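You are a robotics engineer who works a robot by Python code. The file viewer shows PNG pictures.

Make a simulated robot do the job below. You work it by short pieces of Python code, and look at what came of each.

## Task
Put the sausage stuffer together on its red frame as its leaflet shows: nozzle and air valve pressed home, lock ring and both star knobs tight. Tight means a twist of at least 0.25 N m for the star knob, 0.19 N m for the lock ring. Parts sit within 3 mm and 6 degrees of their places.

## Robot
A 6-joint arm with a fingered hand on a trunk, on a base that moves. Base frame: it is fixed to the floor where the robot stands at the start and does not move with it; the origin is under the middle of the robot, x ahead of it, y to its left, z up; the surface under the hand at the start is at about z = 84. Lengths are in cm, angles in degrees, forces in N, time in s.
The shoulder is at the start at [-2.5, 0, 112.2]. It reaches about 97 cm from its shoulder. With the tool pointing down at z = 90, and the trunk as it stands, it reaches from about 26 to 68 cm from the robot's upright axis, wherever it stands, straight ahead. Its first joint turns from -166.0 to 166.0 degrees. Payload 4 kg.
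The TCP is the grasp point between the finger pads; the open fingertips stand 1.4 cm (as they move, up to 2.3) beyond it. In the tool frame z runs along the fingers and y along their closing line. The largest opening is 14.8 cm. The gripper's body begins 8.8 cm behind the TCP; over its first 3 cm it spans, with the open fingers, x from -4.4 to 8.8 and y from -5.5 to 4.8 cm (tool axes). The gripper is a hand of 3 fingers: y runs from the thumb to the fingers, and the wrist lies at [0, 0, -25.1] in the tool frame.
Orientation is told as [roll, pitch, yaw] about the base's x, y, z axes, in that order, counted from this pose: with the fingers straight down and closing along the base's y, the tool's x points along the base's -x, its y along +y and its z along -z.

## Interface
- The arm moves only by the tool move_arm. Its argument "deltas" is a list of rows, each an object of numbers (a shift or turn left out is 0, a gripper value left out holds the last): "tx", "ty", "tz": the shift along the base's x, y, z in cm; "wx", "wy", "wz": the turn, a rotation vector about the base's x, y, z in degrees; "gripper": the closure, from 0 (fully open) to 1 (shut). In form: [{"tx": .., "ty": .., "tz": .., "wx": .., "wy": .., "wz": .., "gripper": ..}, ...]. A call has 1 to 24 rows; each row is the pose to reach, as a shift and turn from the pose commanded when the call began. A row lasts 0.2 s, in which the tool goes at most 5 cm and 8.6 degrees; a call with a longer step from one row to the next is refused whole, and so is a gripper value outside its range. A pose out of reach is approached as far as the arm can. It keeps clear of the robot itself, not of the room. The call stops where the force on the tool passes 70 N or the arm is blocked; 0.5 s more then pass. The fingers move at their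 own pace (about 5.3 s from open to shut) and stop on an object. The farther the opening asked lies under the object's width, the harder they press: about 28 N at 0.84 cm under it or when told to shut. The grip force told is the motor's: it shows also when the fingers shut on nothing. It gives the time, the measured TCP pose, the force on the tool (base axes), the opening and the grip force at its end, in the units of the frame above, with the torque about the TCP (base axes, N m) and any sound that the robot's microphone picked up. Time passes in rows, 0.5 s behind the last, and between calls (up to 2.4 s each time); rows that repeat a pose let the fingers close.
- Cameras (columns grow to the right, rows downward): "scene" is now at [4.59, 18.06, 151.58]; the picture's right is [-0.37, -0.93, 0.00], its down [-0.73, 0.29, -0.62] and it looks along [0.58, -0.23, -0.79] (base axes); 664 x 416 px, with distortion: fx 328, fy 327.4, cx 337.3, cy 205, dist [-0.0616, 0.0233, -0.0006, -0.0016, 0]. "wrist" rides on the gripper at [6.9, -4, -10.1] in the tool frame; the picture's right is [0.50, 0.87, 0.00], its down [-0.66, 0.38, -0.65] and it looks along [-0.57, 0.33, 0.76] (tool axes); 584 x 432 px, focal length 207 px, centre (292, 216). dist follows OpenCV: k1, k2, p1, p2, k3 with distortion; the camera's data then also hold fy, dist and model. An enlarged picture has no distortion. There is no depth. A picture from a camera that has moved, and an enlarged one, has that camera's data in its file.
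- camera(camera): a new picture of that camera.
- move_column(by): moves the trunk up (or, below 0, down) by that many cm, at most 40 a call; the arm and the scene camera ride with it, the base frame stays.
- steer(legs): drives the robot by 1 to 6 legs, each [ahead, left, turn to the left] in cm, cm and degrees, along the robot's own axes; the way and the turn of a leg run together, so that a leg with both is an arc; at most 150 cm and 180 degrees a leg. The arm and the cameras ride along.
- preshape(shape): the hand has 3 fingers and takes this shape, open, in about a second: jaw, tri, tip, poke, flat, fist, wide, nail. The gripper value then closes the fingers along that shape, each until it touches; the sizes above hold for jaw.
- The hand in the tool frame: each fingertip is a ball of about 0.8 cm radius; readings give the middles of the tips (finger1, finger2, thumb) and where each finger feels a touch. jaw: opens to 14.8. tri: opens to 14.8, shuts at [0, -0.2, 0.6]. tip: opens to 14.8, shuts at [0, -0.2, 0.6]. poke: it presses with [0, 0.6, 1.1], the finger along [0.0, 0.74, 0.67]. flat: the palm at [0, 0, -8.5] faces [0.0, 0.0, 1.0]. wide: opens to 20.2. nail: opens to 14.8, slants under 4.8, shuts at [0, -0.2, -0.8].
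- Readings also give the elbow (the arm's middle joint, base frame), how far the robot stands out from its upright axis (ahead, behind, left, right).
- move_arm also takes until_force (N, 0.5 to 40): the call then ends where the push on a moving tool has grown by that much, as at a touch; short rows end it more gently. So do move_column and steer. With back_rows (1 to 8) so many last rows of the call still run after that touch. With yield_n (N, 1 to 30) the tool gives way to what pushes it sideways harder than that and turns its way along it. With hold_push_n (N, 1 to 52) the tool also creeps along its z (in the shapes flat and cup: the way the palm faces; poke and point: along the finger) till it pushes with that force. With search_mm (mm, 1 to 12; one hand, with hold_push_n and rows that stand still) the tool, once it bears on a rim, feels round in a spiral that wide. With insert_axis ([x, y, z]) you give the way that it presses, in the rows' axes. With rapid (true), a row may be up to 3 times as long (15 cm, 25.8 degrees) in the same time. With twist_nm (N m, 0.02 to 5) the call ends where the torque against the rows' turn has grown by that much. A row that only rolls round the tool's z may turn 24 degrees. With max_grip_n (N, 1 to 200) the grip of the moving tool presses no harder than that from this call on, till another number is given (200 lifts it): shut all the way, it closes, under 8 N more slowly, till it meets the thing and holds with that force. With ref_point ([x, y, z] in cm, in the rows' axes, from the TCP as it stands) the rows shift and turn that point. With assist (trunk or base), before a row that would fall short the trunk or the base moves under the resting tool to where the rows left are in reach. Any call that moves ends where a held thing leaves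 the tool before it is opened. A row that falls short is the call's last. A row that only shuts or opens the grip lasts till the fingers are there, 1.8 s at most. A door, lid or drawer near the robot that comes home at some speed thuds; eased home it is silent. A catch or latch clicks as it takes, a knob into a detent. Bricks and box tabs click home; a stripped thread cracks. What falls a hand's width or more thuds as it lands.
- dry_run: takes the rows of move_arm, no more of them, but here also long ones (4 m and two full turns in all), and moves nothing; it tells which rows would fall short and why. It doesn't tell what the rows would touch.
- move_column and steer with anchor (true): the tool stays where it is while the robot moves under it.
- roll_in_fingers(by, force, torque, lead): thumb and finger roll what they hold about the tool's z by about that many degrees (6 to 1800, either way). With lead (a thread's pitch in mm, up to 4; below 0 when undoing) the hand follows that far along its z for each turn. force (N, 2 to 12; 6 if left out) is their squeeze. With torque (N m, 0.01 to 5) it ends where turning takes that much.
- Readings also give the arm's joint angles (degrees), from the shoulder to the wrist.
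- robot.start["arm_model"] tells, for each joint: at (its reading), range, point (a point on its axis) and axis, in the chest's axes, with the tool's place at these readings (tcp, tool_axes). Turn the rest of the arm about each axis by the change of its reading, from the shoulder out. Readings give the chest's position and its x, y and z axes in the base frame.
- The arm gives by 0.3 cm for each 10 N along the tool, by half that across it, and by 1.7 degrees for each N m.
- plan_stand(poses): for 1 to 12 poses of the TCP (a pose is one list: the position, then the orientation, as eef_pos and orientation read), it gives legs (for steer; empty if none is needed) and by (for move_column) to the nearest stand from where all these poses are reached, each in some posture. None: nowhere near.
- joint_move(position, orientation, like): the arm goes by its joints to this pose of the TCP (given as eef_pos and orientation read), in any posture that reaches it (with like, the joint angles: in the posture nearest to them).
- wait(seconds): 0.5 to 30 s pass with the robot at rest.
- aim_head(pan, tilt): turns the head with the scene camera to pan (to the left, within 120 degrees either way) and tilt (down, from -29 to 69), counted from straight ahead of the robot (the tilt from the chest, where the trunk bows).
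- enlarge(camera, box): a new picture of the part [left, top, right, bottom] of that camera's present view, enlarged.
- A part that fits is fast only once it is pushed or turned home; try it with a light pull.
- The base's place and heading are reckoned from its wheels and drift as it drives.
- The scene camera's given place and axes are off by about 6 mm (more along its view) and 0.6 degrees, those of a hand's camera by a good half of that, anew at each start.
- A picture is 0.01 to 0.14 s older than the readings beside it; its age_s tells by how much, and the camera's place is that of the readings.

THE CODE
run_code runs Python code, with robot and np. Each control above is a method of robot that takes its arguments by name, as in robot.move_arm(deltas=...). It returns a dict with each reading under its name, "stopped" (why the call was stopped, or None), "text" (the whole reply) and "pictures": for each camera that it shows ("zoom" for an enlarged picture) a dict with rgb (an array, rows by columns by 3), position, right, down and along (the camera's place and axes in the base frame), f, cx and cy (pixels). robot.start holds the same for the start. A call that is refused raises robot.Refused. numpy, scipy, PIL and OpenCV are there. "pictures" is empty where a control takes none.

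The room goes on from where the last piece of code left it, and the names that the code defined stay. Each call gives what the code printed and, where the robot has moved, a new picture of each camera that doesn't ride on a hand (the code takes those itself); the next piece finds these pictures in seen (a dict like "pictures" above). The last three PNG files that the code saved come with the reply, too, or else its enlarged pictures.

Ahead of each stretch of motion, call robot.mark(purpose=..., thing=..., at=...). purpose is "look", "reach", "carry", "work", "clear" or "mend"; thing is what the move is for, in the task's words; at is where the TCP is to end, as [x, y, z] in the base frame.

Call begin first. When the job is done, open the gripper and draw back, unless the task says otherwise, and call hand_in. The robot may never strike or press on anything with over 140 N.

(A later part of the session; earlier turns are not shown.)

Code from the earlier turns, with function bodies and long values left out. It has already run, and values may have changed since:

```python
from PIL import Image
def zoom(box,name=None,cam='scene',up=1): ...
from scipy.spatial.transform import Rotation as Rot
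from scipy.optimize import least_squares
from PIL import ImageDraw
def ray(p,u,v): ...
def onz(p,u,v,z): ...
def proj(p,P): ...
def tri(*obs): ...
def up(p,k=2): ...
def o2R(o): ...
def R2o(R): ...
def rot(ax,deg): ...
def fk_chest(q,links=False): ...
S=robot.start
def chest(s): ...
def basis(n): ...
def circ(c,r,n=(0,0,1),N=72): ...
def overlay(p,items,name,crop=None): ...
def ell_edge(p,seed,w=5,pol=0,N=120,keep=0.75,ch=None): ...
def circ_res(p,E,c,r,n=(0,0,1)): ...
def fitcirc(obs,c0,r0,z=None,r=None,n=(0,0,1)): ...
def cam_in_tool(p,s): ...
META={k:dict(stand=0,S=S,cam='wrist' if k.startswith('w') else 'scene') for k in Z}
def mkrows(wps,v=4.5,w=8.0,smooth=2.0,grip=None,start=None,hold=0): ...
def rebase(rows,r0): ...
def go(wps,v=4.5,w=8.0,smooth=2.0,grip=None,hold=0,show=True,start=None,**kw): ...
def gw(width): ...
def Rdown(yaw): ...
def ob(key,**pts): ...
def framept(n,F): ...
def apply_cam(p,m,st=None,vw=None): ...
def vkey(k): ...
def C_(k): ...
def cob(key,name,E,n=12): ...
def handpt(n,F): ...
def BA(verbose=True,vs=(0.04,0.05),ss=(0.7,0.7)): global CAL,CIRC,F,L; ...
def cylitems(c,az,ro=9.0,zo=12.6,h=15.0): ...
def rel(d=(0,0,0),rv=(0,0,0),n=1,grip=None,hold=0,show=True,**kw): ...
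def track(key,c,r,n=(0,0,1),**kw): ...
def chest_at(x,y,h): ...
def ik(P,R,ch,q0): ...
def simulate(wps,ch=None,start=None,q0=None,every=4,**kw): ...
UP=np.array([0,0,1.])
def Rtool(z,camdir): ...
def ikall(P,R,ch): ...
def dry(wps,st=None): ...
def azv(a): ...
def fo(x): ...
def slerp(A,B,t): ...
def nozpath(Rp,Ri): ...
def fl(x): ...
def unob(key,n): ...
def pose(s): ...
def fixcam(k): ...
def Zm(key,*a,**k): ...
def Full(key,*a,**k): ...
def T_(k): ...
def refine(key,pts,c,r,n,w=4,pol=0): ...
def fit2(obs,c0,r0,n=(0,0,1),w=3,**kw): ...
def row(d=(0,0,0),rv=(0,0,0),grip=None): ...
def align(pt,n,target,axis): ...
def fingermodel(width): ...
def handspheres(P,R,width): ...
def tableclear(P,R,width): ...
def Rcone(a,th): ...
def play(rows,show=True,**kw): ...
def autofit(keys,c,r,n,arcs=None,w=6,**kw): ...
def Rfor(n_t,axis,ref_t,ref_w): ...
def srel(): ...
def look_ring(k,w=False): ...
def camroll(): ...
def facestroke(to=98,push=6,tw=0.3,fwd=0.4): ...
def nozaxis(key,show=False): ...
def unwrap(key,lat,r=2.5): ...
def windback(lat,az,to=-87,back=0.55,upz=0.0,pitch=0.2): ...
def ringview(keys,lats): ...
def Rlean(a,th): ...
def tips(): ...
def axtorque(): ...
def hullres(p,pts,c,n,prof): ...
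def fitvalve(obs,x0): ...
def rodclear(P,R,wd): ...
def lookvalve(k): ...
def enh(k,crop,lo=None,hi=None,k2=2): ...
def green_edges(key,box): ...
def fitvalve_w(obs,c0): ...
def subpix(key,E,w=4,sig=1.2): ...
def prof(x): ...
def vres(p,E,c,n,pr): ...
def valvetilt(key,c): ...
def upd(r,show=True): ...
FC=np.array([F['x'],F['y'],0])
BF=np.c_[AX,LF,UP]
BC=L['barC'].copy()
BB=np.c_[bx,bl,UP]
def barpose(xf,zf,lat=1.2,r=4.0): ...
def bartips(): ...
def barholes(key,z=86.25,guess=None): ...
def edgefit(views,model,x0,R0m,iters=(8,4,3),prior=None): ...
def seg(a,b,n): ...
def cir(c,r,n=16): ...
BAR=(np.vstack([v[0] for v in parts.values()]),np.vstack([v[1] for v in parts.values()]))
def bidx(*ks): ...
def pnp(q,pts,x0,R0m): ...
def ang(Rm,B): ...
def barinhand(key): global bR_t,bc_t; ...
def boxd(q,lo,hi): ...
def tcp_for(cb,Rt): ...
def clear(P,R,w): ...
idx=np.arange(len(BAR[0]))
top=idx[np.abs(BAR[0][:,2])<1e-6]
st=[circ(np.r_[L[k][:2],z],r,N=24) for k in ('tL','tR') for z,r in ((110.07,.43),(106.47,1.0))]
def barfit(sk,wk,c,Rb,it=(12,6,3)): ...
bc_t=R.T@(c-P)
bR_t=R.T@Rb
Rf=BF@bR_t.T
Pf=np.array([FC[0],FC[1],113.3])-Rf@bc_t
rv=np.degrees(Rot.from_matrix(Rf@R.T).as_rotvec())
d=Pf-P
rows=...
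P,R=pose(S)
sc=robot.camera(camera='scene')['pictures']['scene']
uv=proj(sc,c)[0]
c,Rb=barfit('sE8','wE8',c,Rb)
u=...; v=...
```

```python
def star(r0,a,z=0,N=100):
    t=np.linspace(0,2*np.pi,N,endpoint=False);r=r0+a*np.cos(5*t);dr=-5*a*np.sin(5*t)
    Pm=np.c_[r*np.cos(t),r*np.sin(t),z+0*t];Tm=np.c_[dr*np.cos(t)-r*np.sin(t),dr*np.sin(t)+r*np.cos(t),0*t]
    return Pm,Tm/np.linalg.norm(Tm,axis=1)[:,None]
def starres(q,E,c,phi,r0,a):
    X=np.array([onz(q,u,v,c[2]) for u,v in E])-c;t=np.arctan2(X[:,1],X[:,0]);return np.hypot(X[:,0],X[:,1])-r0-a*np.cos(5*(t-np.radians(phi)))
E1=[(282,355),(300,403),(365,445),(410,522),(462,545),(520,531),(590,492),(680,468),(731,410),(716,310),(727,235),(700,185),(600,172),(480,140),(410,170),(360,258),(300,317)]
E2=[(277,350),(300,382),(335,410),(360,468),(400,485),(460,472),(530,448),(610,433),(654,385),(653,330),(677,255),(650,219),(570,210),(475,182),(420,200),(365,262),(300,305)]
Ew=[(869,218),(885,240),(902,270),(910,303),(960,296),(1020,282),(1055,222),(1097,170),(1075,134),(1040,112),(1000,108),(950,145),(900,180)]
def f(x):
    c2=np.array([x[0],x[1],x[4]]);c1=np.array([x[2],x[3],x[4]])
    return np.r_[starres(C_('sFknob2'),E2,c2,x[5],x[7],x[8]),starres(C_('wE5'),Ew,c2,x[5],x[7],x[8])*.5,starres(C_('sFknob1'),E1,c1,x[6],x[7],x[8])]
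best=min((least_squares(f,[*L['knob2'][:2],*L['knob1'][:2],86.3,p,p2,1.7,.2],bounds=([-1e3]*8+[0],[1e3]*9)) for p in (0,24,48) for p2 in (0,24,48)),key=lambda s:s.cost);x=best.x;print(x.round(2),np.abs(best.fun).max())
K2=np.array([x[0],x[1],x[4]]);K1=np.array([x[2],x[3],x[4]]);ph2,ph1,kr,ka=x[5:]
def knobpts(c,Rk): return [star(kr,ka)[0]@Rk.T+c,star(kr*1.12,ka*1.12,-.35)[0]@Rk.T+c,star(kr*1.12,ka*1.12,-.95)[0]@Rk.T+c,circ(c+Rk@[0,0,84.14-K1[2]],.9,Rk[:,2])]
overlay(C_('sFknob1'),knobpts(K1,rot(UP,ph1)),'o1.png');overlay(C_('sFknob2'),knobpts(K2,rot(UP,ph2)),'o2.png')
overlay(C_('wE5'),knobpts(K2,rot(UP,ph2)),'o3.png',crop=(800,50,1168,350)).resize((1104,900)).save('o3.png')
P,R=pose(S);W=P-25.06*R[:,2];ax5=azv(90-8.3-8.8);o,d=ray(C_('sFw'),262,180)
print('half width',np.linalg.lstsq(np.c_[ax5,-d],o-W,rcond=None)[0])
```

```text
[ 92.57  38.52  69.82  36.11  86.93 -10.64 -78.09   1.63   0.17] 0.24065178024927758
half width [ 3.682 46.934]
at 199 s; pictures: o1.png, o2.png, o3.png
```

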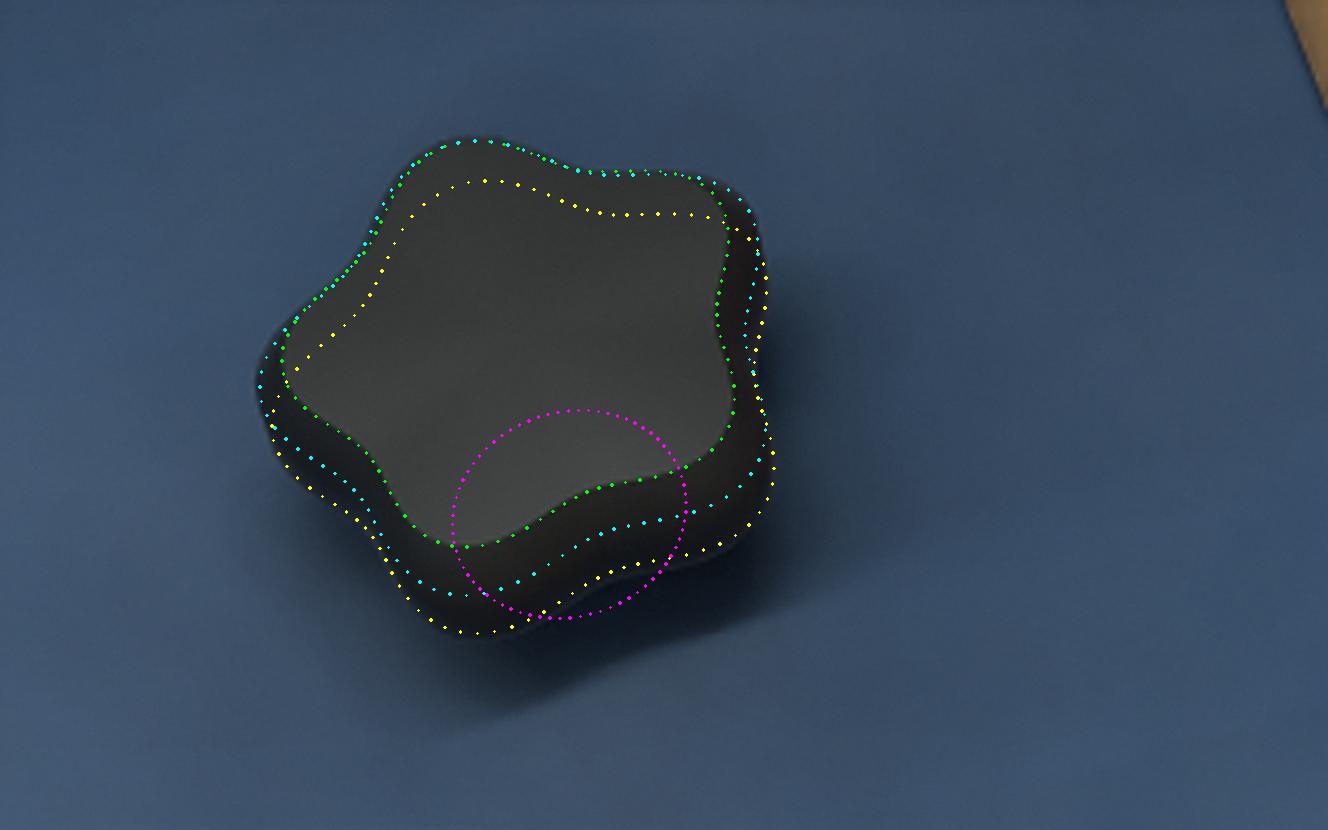

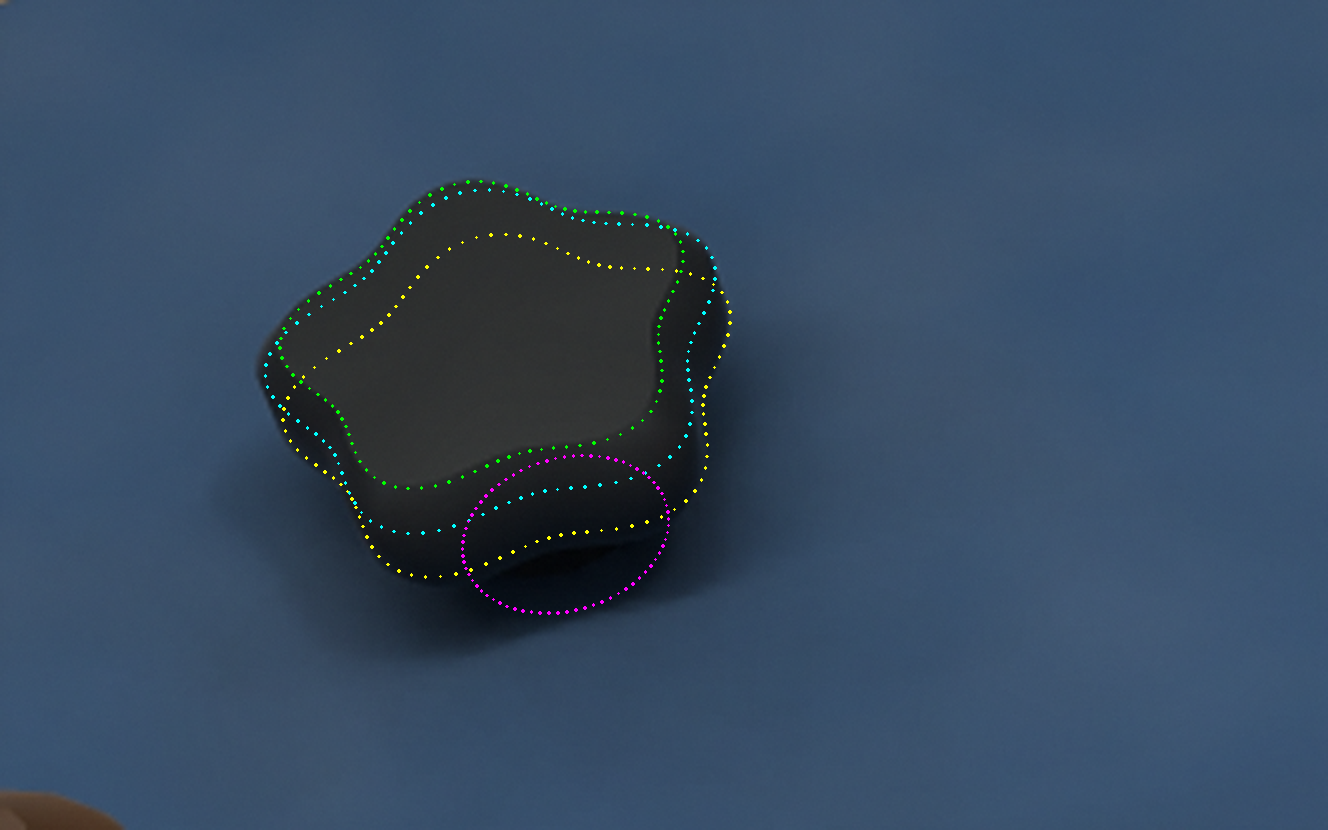

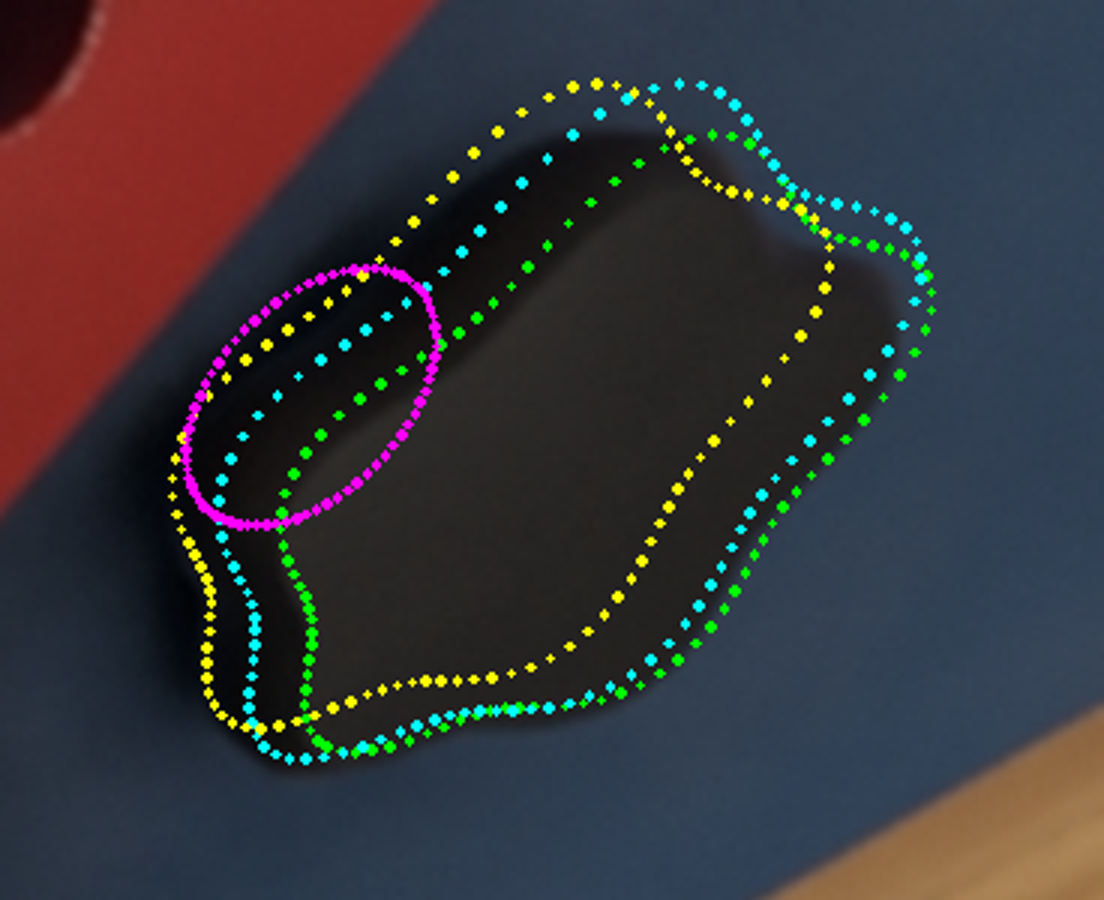

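```python
kr,ka=1.64,.17
s=least_squares(lambda x:starres(C_('wE5'),Ew,x[:3],x[3],kr,ka),[*K2,ph2]);print('wE5 only',s.x.round(2),np.abs(s.fun).max())
STAR=star(kr,ka);sidx=np.arange(100)
flat=lambda x:np.r_[x[3:5]*1000]
for k in ('wE4','wE5','wE6'):
    c_,R_,e,n=edgefit([(C_(k),k,sidx)],STAR,s.x[:3],rot(UP,s.x[3]),iters=(6,4,3),prior=flat);print(k,c_.round(2),ang(R_,np.eye(3)),e,n)
for nm,K,ph,E,kk in (('k1',K1,ph1+72,E1,'sFknob1'),('k2',K2,ph2,E2,'sFknob2')):
    s2=least_squares(lambda x:starres(C_(kk),E,np.r_[x[:2],86.45],x[2],kr,ka),[*K[:2],ph]);print(nm,kk,s2.x.round(2))
    for k in ('sE2','sE3','sE4','sE5'):
        c_,R_,e,n=edgefit([(C_(k),k,sidx)],STAR,np.r_[s2.x[:2],86.45],rot(UP,s2.x[2]),iters=(8,4,3),prior=lambda x:np.r_[x[3:5]*1000,(x[2]-86.45)*1000]);print(nm,k,c_.round(2),ang(R_,np.eye(3)),e,n)
for k in ('sE2','sE3','sE4','sE5','sFknob1'): print(k,C_(k)['position'],np.array(C_(k)['along']).round(4),META[k]['S']['chest position'])
```

```text
wE5 only [92.07 38.29 87.37 -9.56] 0.24444405781563747
wE4 [91.82 38.22 87.84] [ 0.   -0.   -9.86] 0.89 45
wE5 [92.3  38.32 87.19] [  0.    -0.   -11.38] 0.27 50
wE6 [91.91 38.25 87.82] [ 0.   -0.   -9.87] 0.45 39
k1 sFknob1 [70.09 36.04 -6.11]
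k1 sE2 [70.12 36.04 86.45] [ 0.   -0.02 -6.56] 0.47 101
k1 sE3 [70.1  36.04 86.45] [ 0.   -0.03 -6.56] 0.45 101
k1 sE4 [70.12 36.04 86.45] [ 0.   -0.02 -6.51] 0.43 101
k1 sE5 [70.1  36.03 86.45] [ 0.   -0.02 -6.55] 0.45 101
k2 sFknob2 [ 93.04  38.5  -11.1 ]
k2 sE2 [93.03 38.48 86.45] [  0.     0.02 -11.26] 0.26 87
k2 sE3 [93.03 38.5  86.45] [ -0.     0.02 -11.24] 0.29 95
k2 sE4 [93.04 38.5  86.45] [ -0.01   0.02 -11.29] 0.28 99
k2 sE5 [93.03 38.49 86.45] [ -0.     0.02 -11.2 ] 0.29 96
sE2 [ 32.556  44.487 151.787] [ 0.526 -0.318 -0.789] [19.93, 28.58, 112.7]
sE3 [ 32.526  44.497 151.777] [ 0.526 -0.318 -0.789] [19.9, 28.59, 112.69]
sE4 [ 32.516  44.487 151.787] [ 0.526 -0.318 -0.789] [19.89, 28.58, 112.7]
sE5 [ 32.486  44.487 151.787] [ 0.526 -0.318 -0.789] [19.87, 28.58, 112.7]
sFknob1 [ 32.516  44.487 151.787] [ 0.526 -0.318 -0.789] [19.9, 28.58, 112.69]
at 199 s; pictures: none, as the robot has not moved
```

```python
def ov2(q,items,name,crop,k=3,gain=1.0):
    a=np.clip(255*(q['rgb']/255.)**(1/gain),0,255).astype('u1');im=Image.fromarray(a).crop(crop);im=im.resize((int(im.width*k),int(im.height*k)),Image.LANCZOS);d=ImageDraw.Draw(im)
    cols=['lime','cyan','yellow','magenta','orange','white']
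    for i,Pp in enumerate(items):
        for u,v in (proj(q,Pp)-crop[:2])*k: d.ellipse([u-1.3,v-1.3,u+1.3,v+1.3],fill=cols[i%6])
    im.save(name)
K2=np.array([93.04,38.5,86.45]);K1=np.array([70.1,36.04,86.45]);ph2=-11.2;ph1=-6.3
ov2(C_('wE5'),knobpts(K2,rot(UP,ph2)),'o1.png',(800,50,1168,350),gain=1.8)
ov2(C_('wE4'),knobpts(K2,rot(UP,ph2)),'o2.png',(730,30,1098,330),gain=1.8)
ov2(C_('sFknob2'),knobpts(K2,rot(UP,ph2)),'o3.png',(150,100,850,700),k=1.4,gain=1.8)
```

```text
at 199 s; pictures: o1.png, o2.png, o3.png
```

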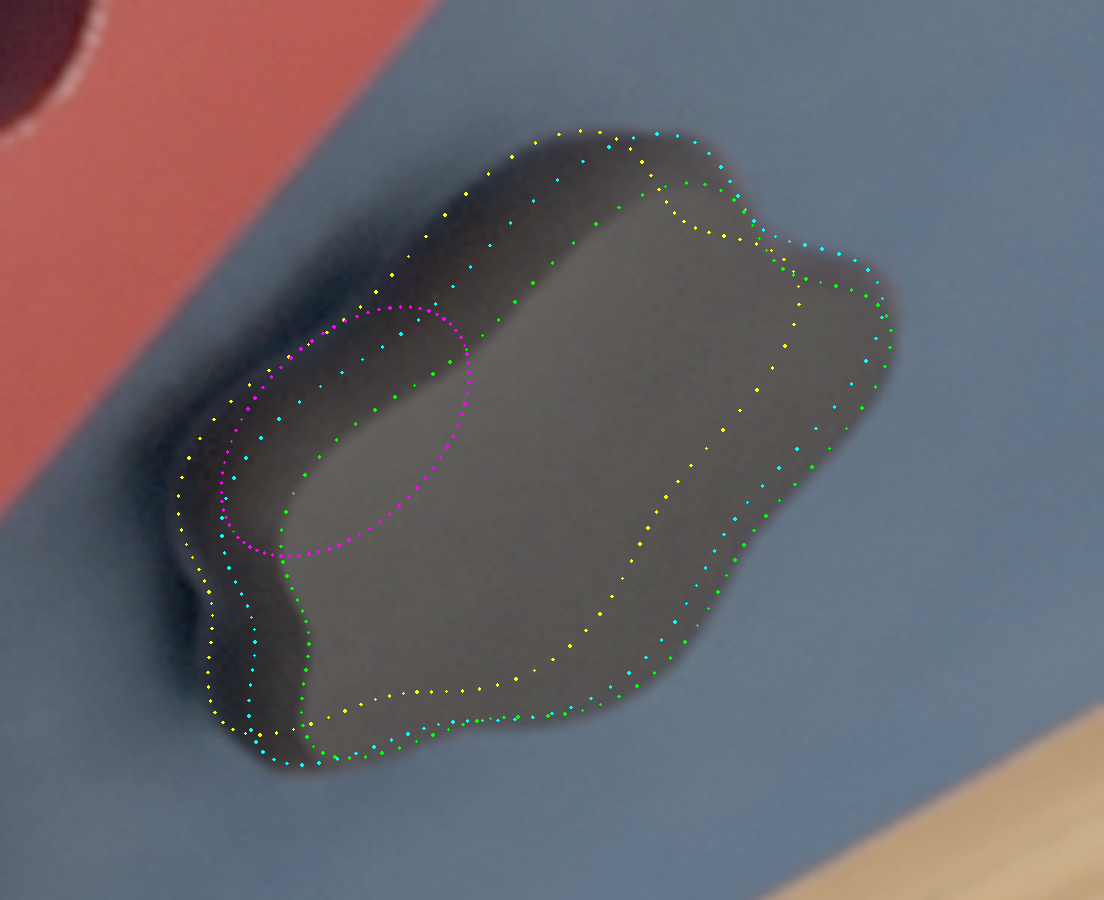

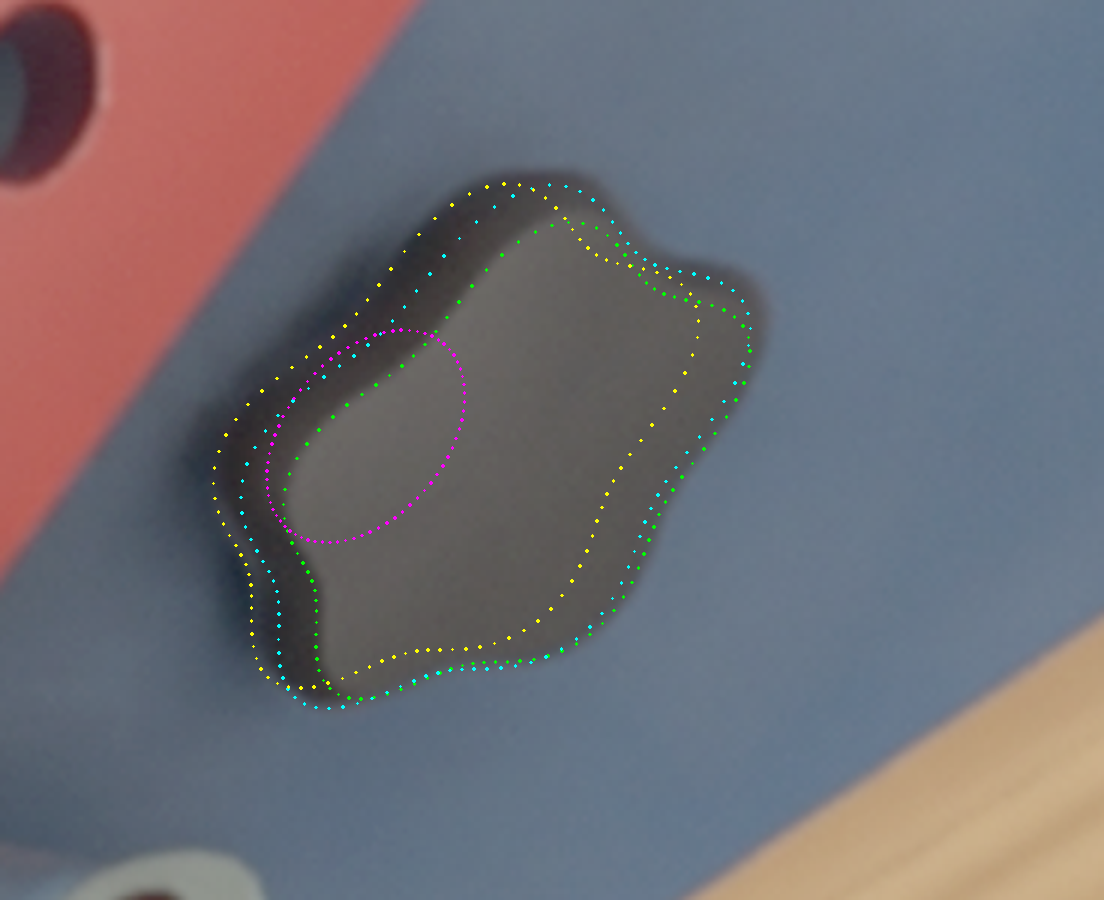

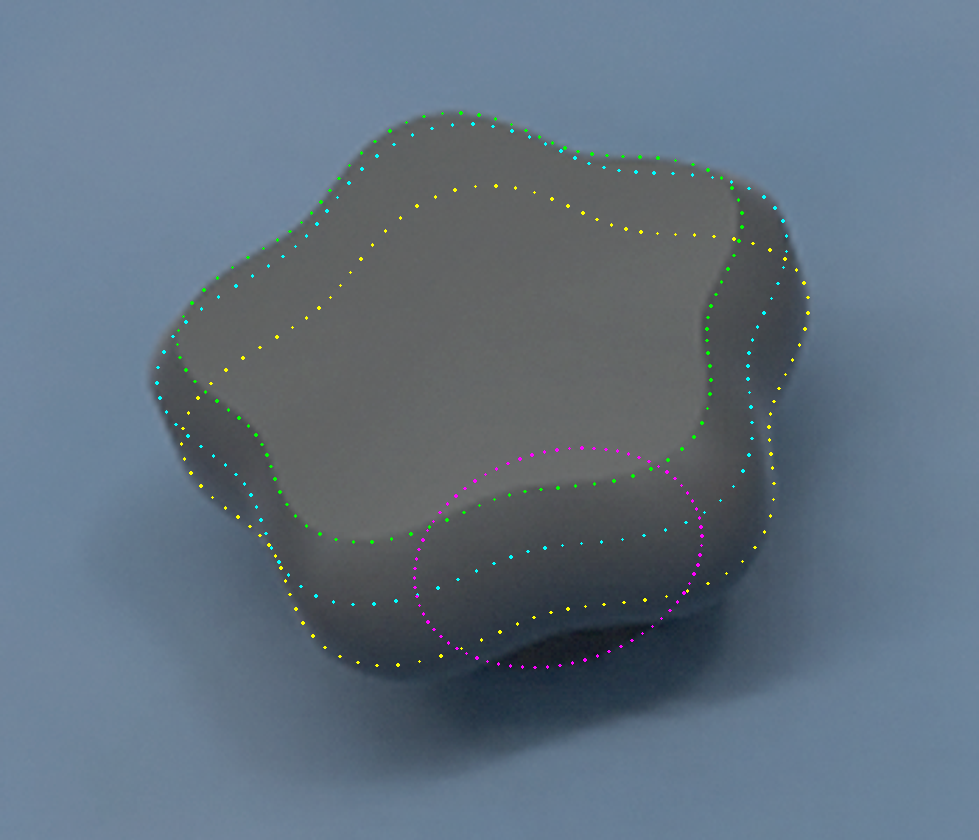

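```python
def cyld(p,c,r,z0,z1):
    return np.hypot(np.maximum(np.hypot(p[:,0]-c[0],p[:,1]-c[1])-r,0),np.maximum(np.maximum(z0-p[:,2],p[:,2]-z1),0))
KN=[]
def obst(hs,skip=()):
    p=hs[:,:3];qb=(p-BC)@BB;qf=(p-FC)@BF
    d=dict(arm=boxd(qb,np.array([-7.4,-6.6,0]),np.array([-4.6,3.6,3.75])),blk=boxd(qb,np.array([-8.5,-7.2,-3]),np.array([-3.4,8.8,.15])),grip=cyld(p,L['crank'],1.3,89,96.1),
      bar=boxd(qf,np.array([-2,-11.3,106.5]),np.array([2,11.3,108.5])),rod=cyld(p,FC,.72,90,110.8),cyl=cyld(p,FC,6.3,84,103))
    for k in ('tL','tR'):
        d['post'+k]=cyld(p,L[k],1.0,84,106.5);d['stud'+k]=cyld(p,L[k],2.05 if k in KN else .45,108,110.85 if k in KN else 110.2)
    return {k:float((v-hs[:,3]).min()) for k,v in d.items() if k not in skip}
def pathclear(wps,width,start=None,extra=None,skip=(),first=0,**kw):
    start=start or pose(S);rows=mkrows(wps,start=start,**kw);best={}
    for i,r in enumerate(rows):
        if i<first: continue
        P=start[0]+[r['tx'],r['ty'],r['tz']];R=Rot.from_rotvec(np.radians([r['wx'],r['wy'],r['wz']])).as_matrix()@start[1]
        hs=handspheres(P,R,width)
        if extra is not None: hs=np.vstack([hs,np.c_[extra[:,:3]@R.T+P,extra[:,3]]])
        for k,v in obst(hs,skip).items():
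            if v<best.get(k,(99,))[0]: best[k]=(round(v,1),i)
    print(len(rows),best)
P,R=pose(S)
Rk1=Rdown(ph1+36+90-144);Ph=K1+[0,0,3.2]
wps=[(P+[0,0,5.2],rot(UP,4)@R),((69.6,35.2,113.5),Rdown(-62)),(Ph+[0,0,3],Rk1),(Ph,Rk1)]
pathclear(wps,7.0,first=1,v=4.5,smooth=2);simulate(wps)
print(obst(handspheres(K1,Rk1,5.8)))
```

```text
14 {'arm': (2.3, 13), 'blk': (3.3, 13), 'grip': (6.8, 13), 'bar': (2.1, 1), 'rod': (1.8, 1), 'cyl': (7.4, 1), 'posttL': (3.7, 12), 'studtL': (2.9, 4), 'posttR': (6.9, 1), 'studtR': (5.8, 1)}
0 [ 66.1  15.3 109.6] [  9.   7. 104.   1.  62.  -9.] 0.0 wrist [ 66.  15. 135.] elbow [ 35.  25. 148.]
4 [ 68.   26.3 113.6] [ -7.   5.  99.  -1.  68. -15.] 0.0 wrist [ 68.  26. 139.] elbow [ 35.  27. 148.]
8 [ 69.8  35.5 105.9] [-18.  12. 103.  -3.  58. -30.] 0.0 wrist [ 70.  36. 131.] elbow [ 39.  30. 146.]
12 [70.1 36.  90.7] [-18.  27. 109.  -4.  37. -53.] 0.0 wrist [ 70.  36. 116.] elbow [ 47.  31. 141.]
13 [70.1 36.  89.6] [-18.  28. 109.  -4.  36. -53.] 0.0 wrist [ 70.  36. 115.] elbow [ 47.  31. 141.]
rows 14 worst 0.0 max dq 7.1
{'arm': 1.559580912192513, 'blk': 1.8171103153404413, 'grip': 7.0164964886291585, 'bar': 4.242531979805136, 'rod': 13.489921745117222, 'cyl': 7.909921745117222, 'posttL': 4.002179318803764, 'studtL': 5.644681042530937, 'posttR': 22.41280758468063, 'studtR': 23.938370363037382}
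at 199 s; pictures: none, as the robot has not moved
```

```python
robot.mark(purpose='clear',thing='crossbar',at=P.round(2).tolist())
upd(robot.move_arm(deltas=[row(grip=gw(6.9))]))
assert S['grip_width']>6.5 and S['finger_force']<2
robot.mark(purpose='reach',thing='star knob',at=(K1-[0,0,.08]).round(2).tolist())
rows=mkrows(wps,4.5,8,2,gw(6.9))
for r_ in rows[4:]: r_['gripper']=gw(5.6)
play(rows)
Full('wG1',save=False)
sc=robot.camera(camera='scene')['pictures']['scene'];u,v=proj(sc,K1)[0];Zm('sG1',[u-64,v-50,u+64,v+30],save=False)
overlay(C_('wG1'),knobpts(K1,rot(UP,ph1))[:1],'o1.png');overlay(C_('sG1'),knobpts(K1,rot(UP,ph1))[:1],'o2.png')
```

```text
t: 200.1 | eef_pos: [65.99, 15.27, 108.53] | contact_force: [0.1, -0.4, -0.1] | mean force: [0.13, 0.1, -0.78] | ft_torque: [-0.02, 0.0, -0.03] | grip_width: 6.94 | finger_force: 0.1 | fingertips: [[3.61, 2.21, 0.58], [-3.64, 2.17, 0.57], [0.01, -4.33, 0.54]] | joint angles: [8.8, 7.4, 0.0, 104.6, 1.4, 60.7, -8.6]
t: 203.4 | eef_pos: [69.94, 36.04, 89.44] | contact_force: [-0.4, -0.5, 0.0] | ft_torque: [0.06, 0.02, 0.01] | grip_width: 5.65 | finger_force: 0.0 | fingertips: [[3.1, 1.74, 0.61], [-3.11, 1.77, 0.62], [0.04, -3.64, 0.64]] | joint angles: [-18.1, 27.9, 0.0, 109.5, -4.1, 35.1, -53.1]
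at 203 s; pictures: scene, o1.png, o2.png
```

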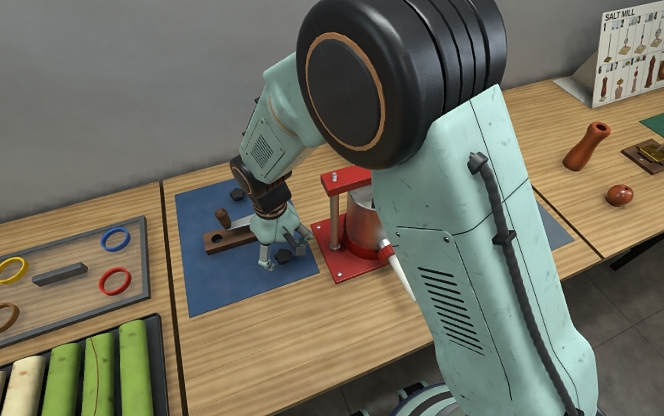

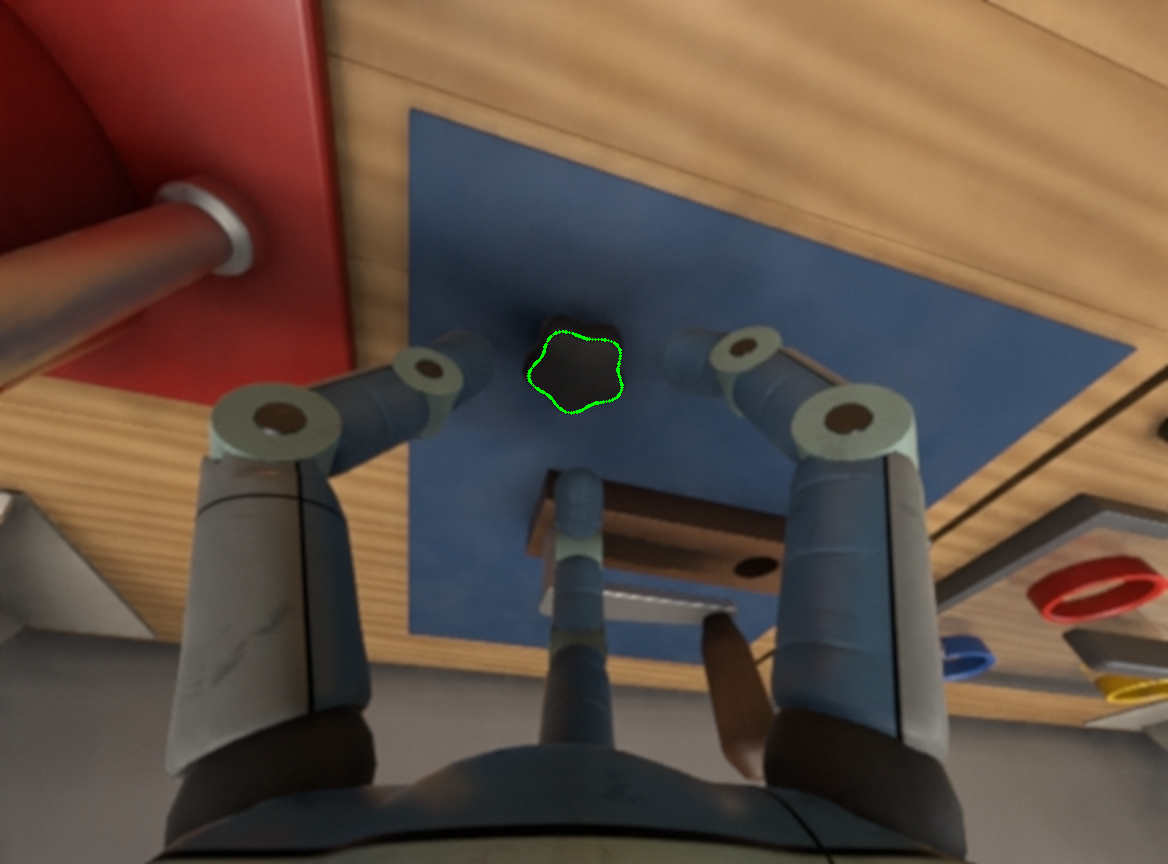

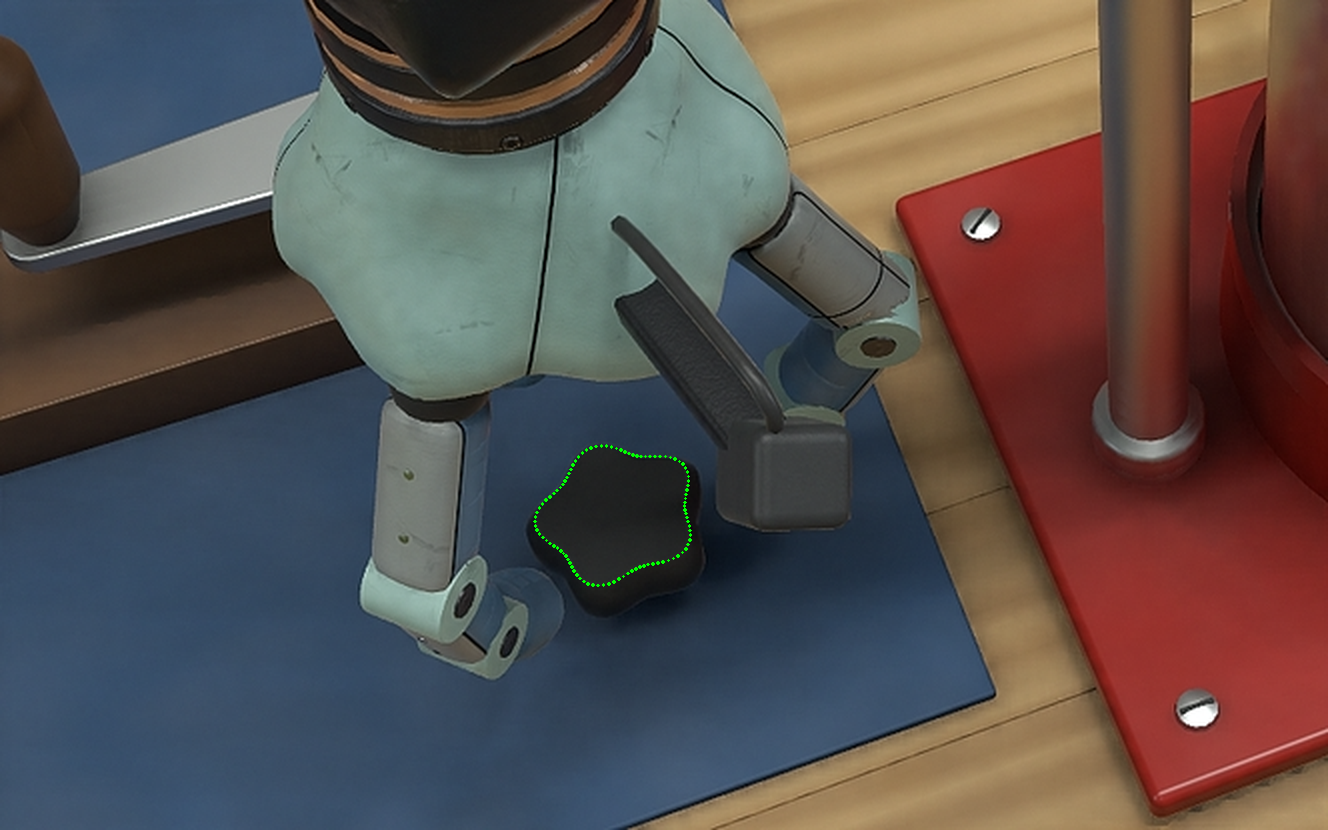

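```python
go([(K1-[0,0,.08],Rk1)],v=1.5,smooth=1,grip=gw(5.2))
assert abs(S['contact_force'][2])<2.5
upd(robot.move_arm(deltas=[row(grip=gw(2.9))]*2,max_grip_n=14))
def knobfit(sk,wk,c,Rk,it=(8,4,3),wt=0):
    P,R=pose(S)
    c1,R1_,e,n=edgefit([(C_(sk),sk,sidx),(C_(wk),wk,sidx)],STAR,c,Rk,iters=it,prior=(lambda x:x[3:5]*wt) if wt else None)
    print('knob',c1.round(2),ang(R1_,np.eye(3)),e,n,'in tool',(R.T@(c1-P)).round(2),(R.T@R1_[:,2]).round(3));return c1,R1_
def look(tag,c,half=30):
    sc=robot.camera(camera='scene')['pictures']['scene'];u,v=proj(sc,c)[0];Zm('s'+tag,[u-half,v-half*.625,u+half,v+half*.625],save=False)
    Zm('w'+tag,[222,153,362,257],cam='wrist',save=False)
look('G2',K1)
kc,kR=knobfit('sG2','wG2',K1,rot(UP,ph1),it=(14,8,4))
ov2(C_('wG2'),knobpts(kc,kR),'o1.png',(0,0,1168,864),k=1,gain=1.6);ov2(C_('sG2'),knobpts(kc,kR),'o2.png',(0,0,1328,830),k=1,gain=1.6)
```

```text
t: 204.7 | eef_pos: [70.15, 36.01, 86.65] | contact_force: [0.3, 0.4, 0.1] | ft_torque: [0.02, -0.01, 0.0] | grip_width: 5.07 | finger_force: 0.0 | fingertips: [[2.97, 1.66, 0.61], [-2.95, 1.67, 0.61], [0.03, -3.37, 0.59]] | joint angles: [-17.9, 31.5, 0.0, 109.1, -4.4, 32.0, -52.4]
t: 206.4 | eef_pos: [70.16, 36.02, 86.64] | contact_force: [-0.1, 0.5, -0.2] | mean force: [0.03, -0.05, 0.27] | ft_torque: [0.01, 0.02, 0.01] | grip_width: 3.62 | finger_force: 11.0 | fingertips: [[2.1, 1.16, 0.62], [-2.06, 1.25, 0.49], [0.01, -2.52, 0.44]] | touch: [[1.58, 0.97, 0.48], [-1.58, 1.01, 0.53], [0.01, -1.87, 0.54]] | joint angles: [-18.0, 31.5, 0.0, 109.1, -4.4, 32.0, -52.4]
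knob [69.93 36.03 86.92] [-1.66  0.6  -7.88] 0.94 124 in tool [ 0.22 -0.13 -0.25] [-0.001  0.033 -0.999]
at 206 s; pictures: scene, o1.png, o2.png
```

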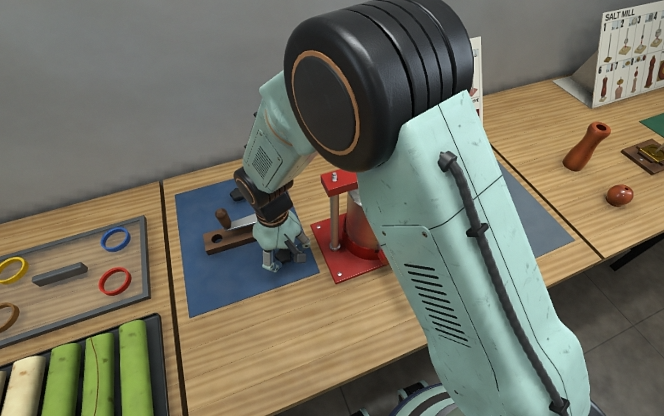

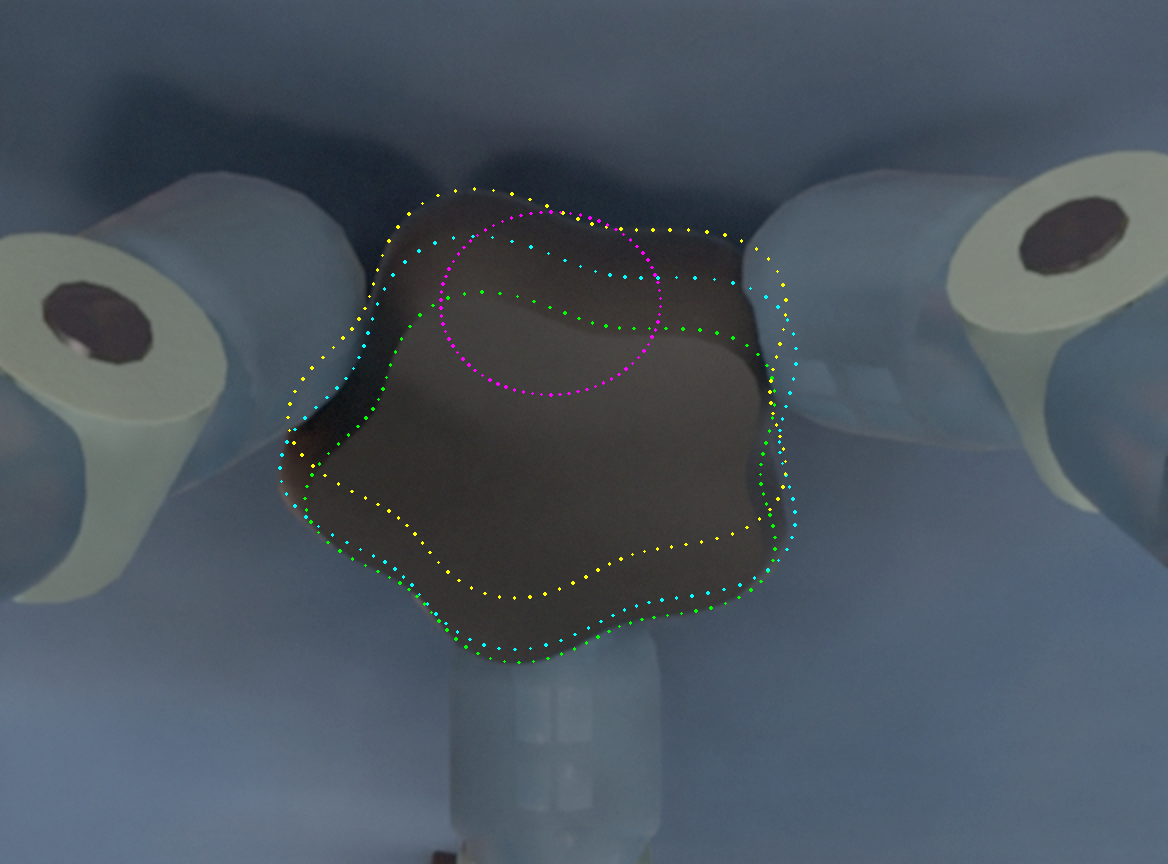

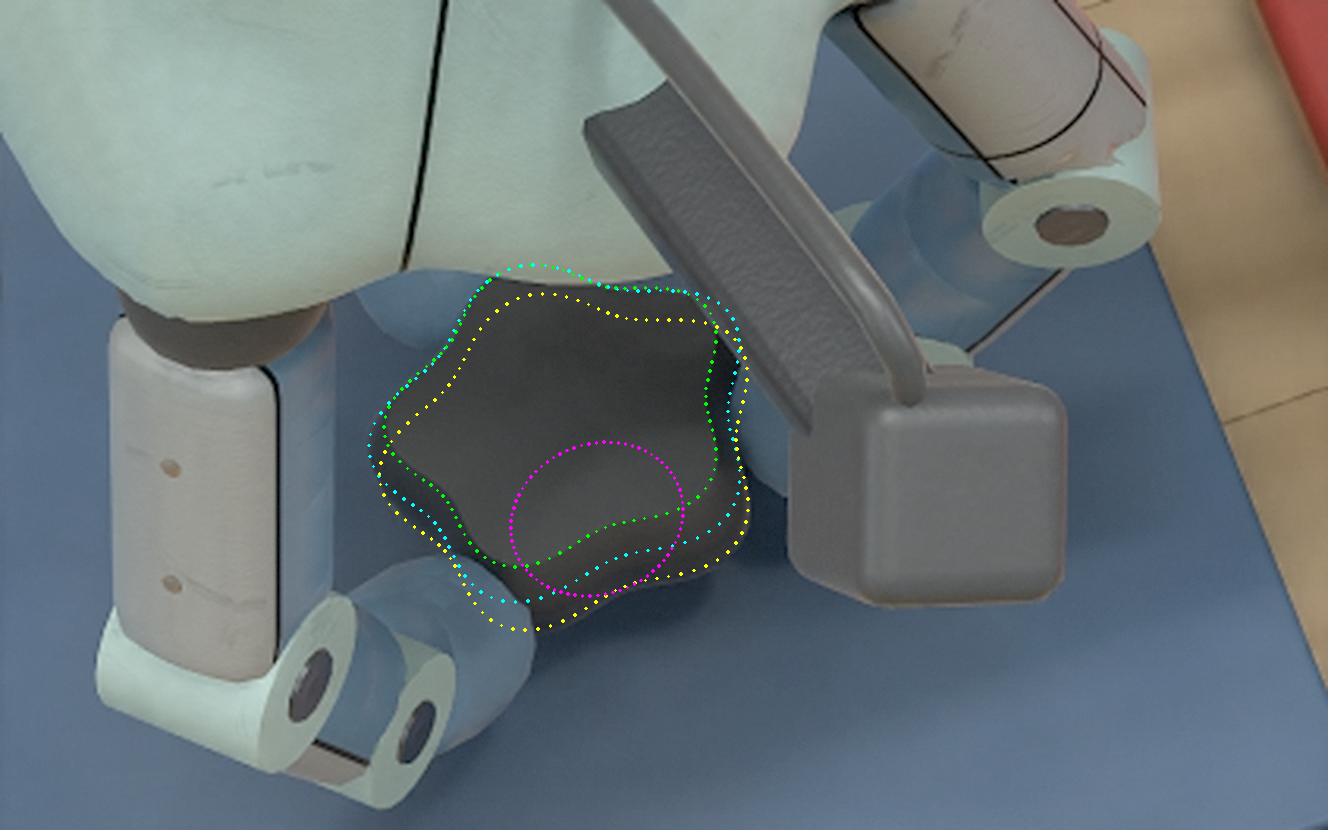

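```python
P,R=pose(S)
KX=np.array([[0,0,1.5,.95]]+[[*(azv(a)[:2]*1.3),.75,.72] for a in range(0,360,45)])
Ph=np.r_[L['tR'][:2],113.6];Rh=Rdown(42)
wps=[(P+[0,0,12],rot(UP,8)@R),((69.5,34.0,115.3),rot(UP,20)@R),(Ph+[0,.5,1.5],Rh),(Ph,Rh)]
pathclear(wps,3.6,extra=KX,v=4.5,smooth=2.5);simulate(wps,smooth=2.5)
robot.mark(purpose='carry',thing='star knob',at=[*Ph[:2].round(2).tolist(),112.4])
go(wps,smooth=2.5,hold=1)
P,R=pose(S);look('G3',P-[0,0,2])
kc,kR=knobfit('sG3','wG3',P-[0,0,.08],rot(UP,ph1+42+24.3),it=(14,8,4))
ov2(C_('wG3'),knobpts(kc,kR),'o1.png',(0,0,1168,864),k=1,gain=1.6);ov2(C_('sG3'),knobpts(kc,kR)+[np.vstack(st)],'o2.png',(0,0,1328,830),k=1,gain=1.6)
print(L['tR'])
```

```text
16 {'arm': (2.5, 0), 'blk': (3.1, 0), 'grip': (7.2, 1), 'bar': (2.7, 15), 'rod': (2.0, 11), 'cyl': (8.3, 3), 'posttL': (4.1, 4), 'studtL': (2.7, 9), 'posttR': (4.7, 15), 'studtR': (1.0, 15)}
0 [70.2 36.1 87.6] [-18.  30. 109.  -4.  33. -53.] 0.0 wrist [ 70.  36. 113.] elbow [ 49.  31. 140.]
4 [ 70.   35.5 102.7] [-18.  15. 104.  -3.  53. -65.] 0.0 wrist [ 70.  36. 128.] elbow [ 41.  30. 145.]
8 [ 68.5  29.4 115.2] [-11.   5.  97.  -1.  71. -90.] 0.0 wrist [ 68.  29. 140.] elbow [ 35.  28. 148.]
12 [ 64.8  12.5 115.1] [  13.    4.   98.    2.   70. -144.] 0.0 wrist [ 65.  13. 140.] elbow [ 33.  25. 148.]
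15 [ 63.6   6.4 113.6] [  22.    7.   97.    3.   69. -163.] 0.0 wrist [ 64.   6. 139.] elbow [ 35.  23. 148.]
rows 16 worst 0.0 max dq 13.6
t: 210.0 | eef_pos: [63.52, 6.25, 113.49] | contact_force: [0.5, -1.1, -0.7] | ft_torque: [-0.01, -0.01, -0.02] | grip_width: 3.58 | finger_force: 13.9 | fingertips: [[2.07, 1.27, 0.47], [-2.06, 1.25, 0.49], [-0.03, -2.37, 0.5]] | touch: [[1.61, 1.07, 0.42], [-1.54, 1.12, 0.48], [0.04, -1.93, 0.52]] | joint angles: [21.6, 6.4, 0.0, 97.9, 2.9, 68.3, -162.9]
knob [ 63.53   6.31 113.49] [-0.85  0.37 59.14] 0.66 113 in tool [-0.06  0.01  0.02] [-0.008  0.008 -1.   ]
[ 63.618   6.378 110.071]
at 210 s; pictures: scene, o1.png, o2.png
```

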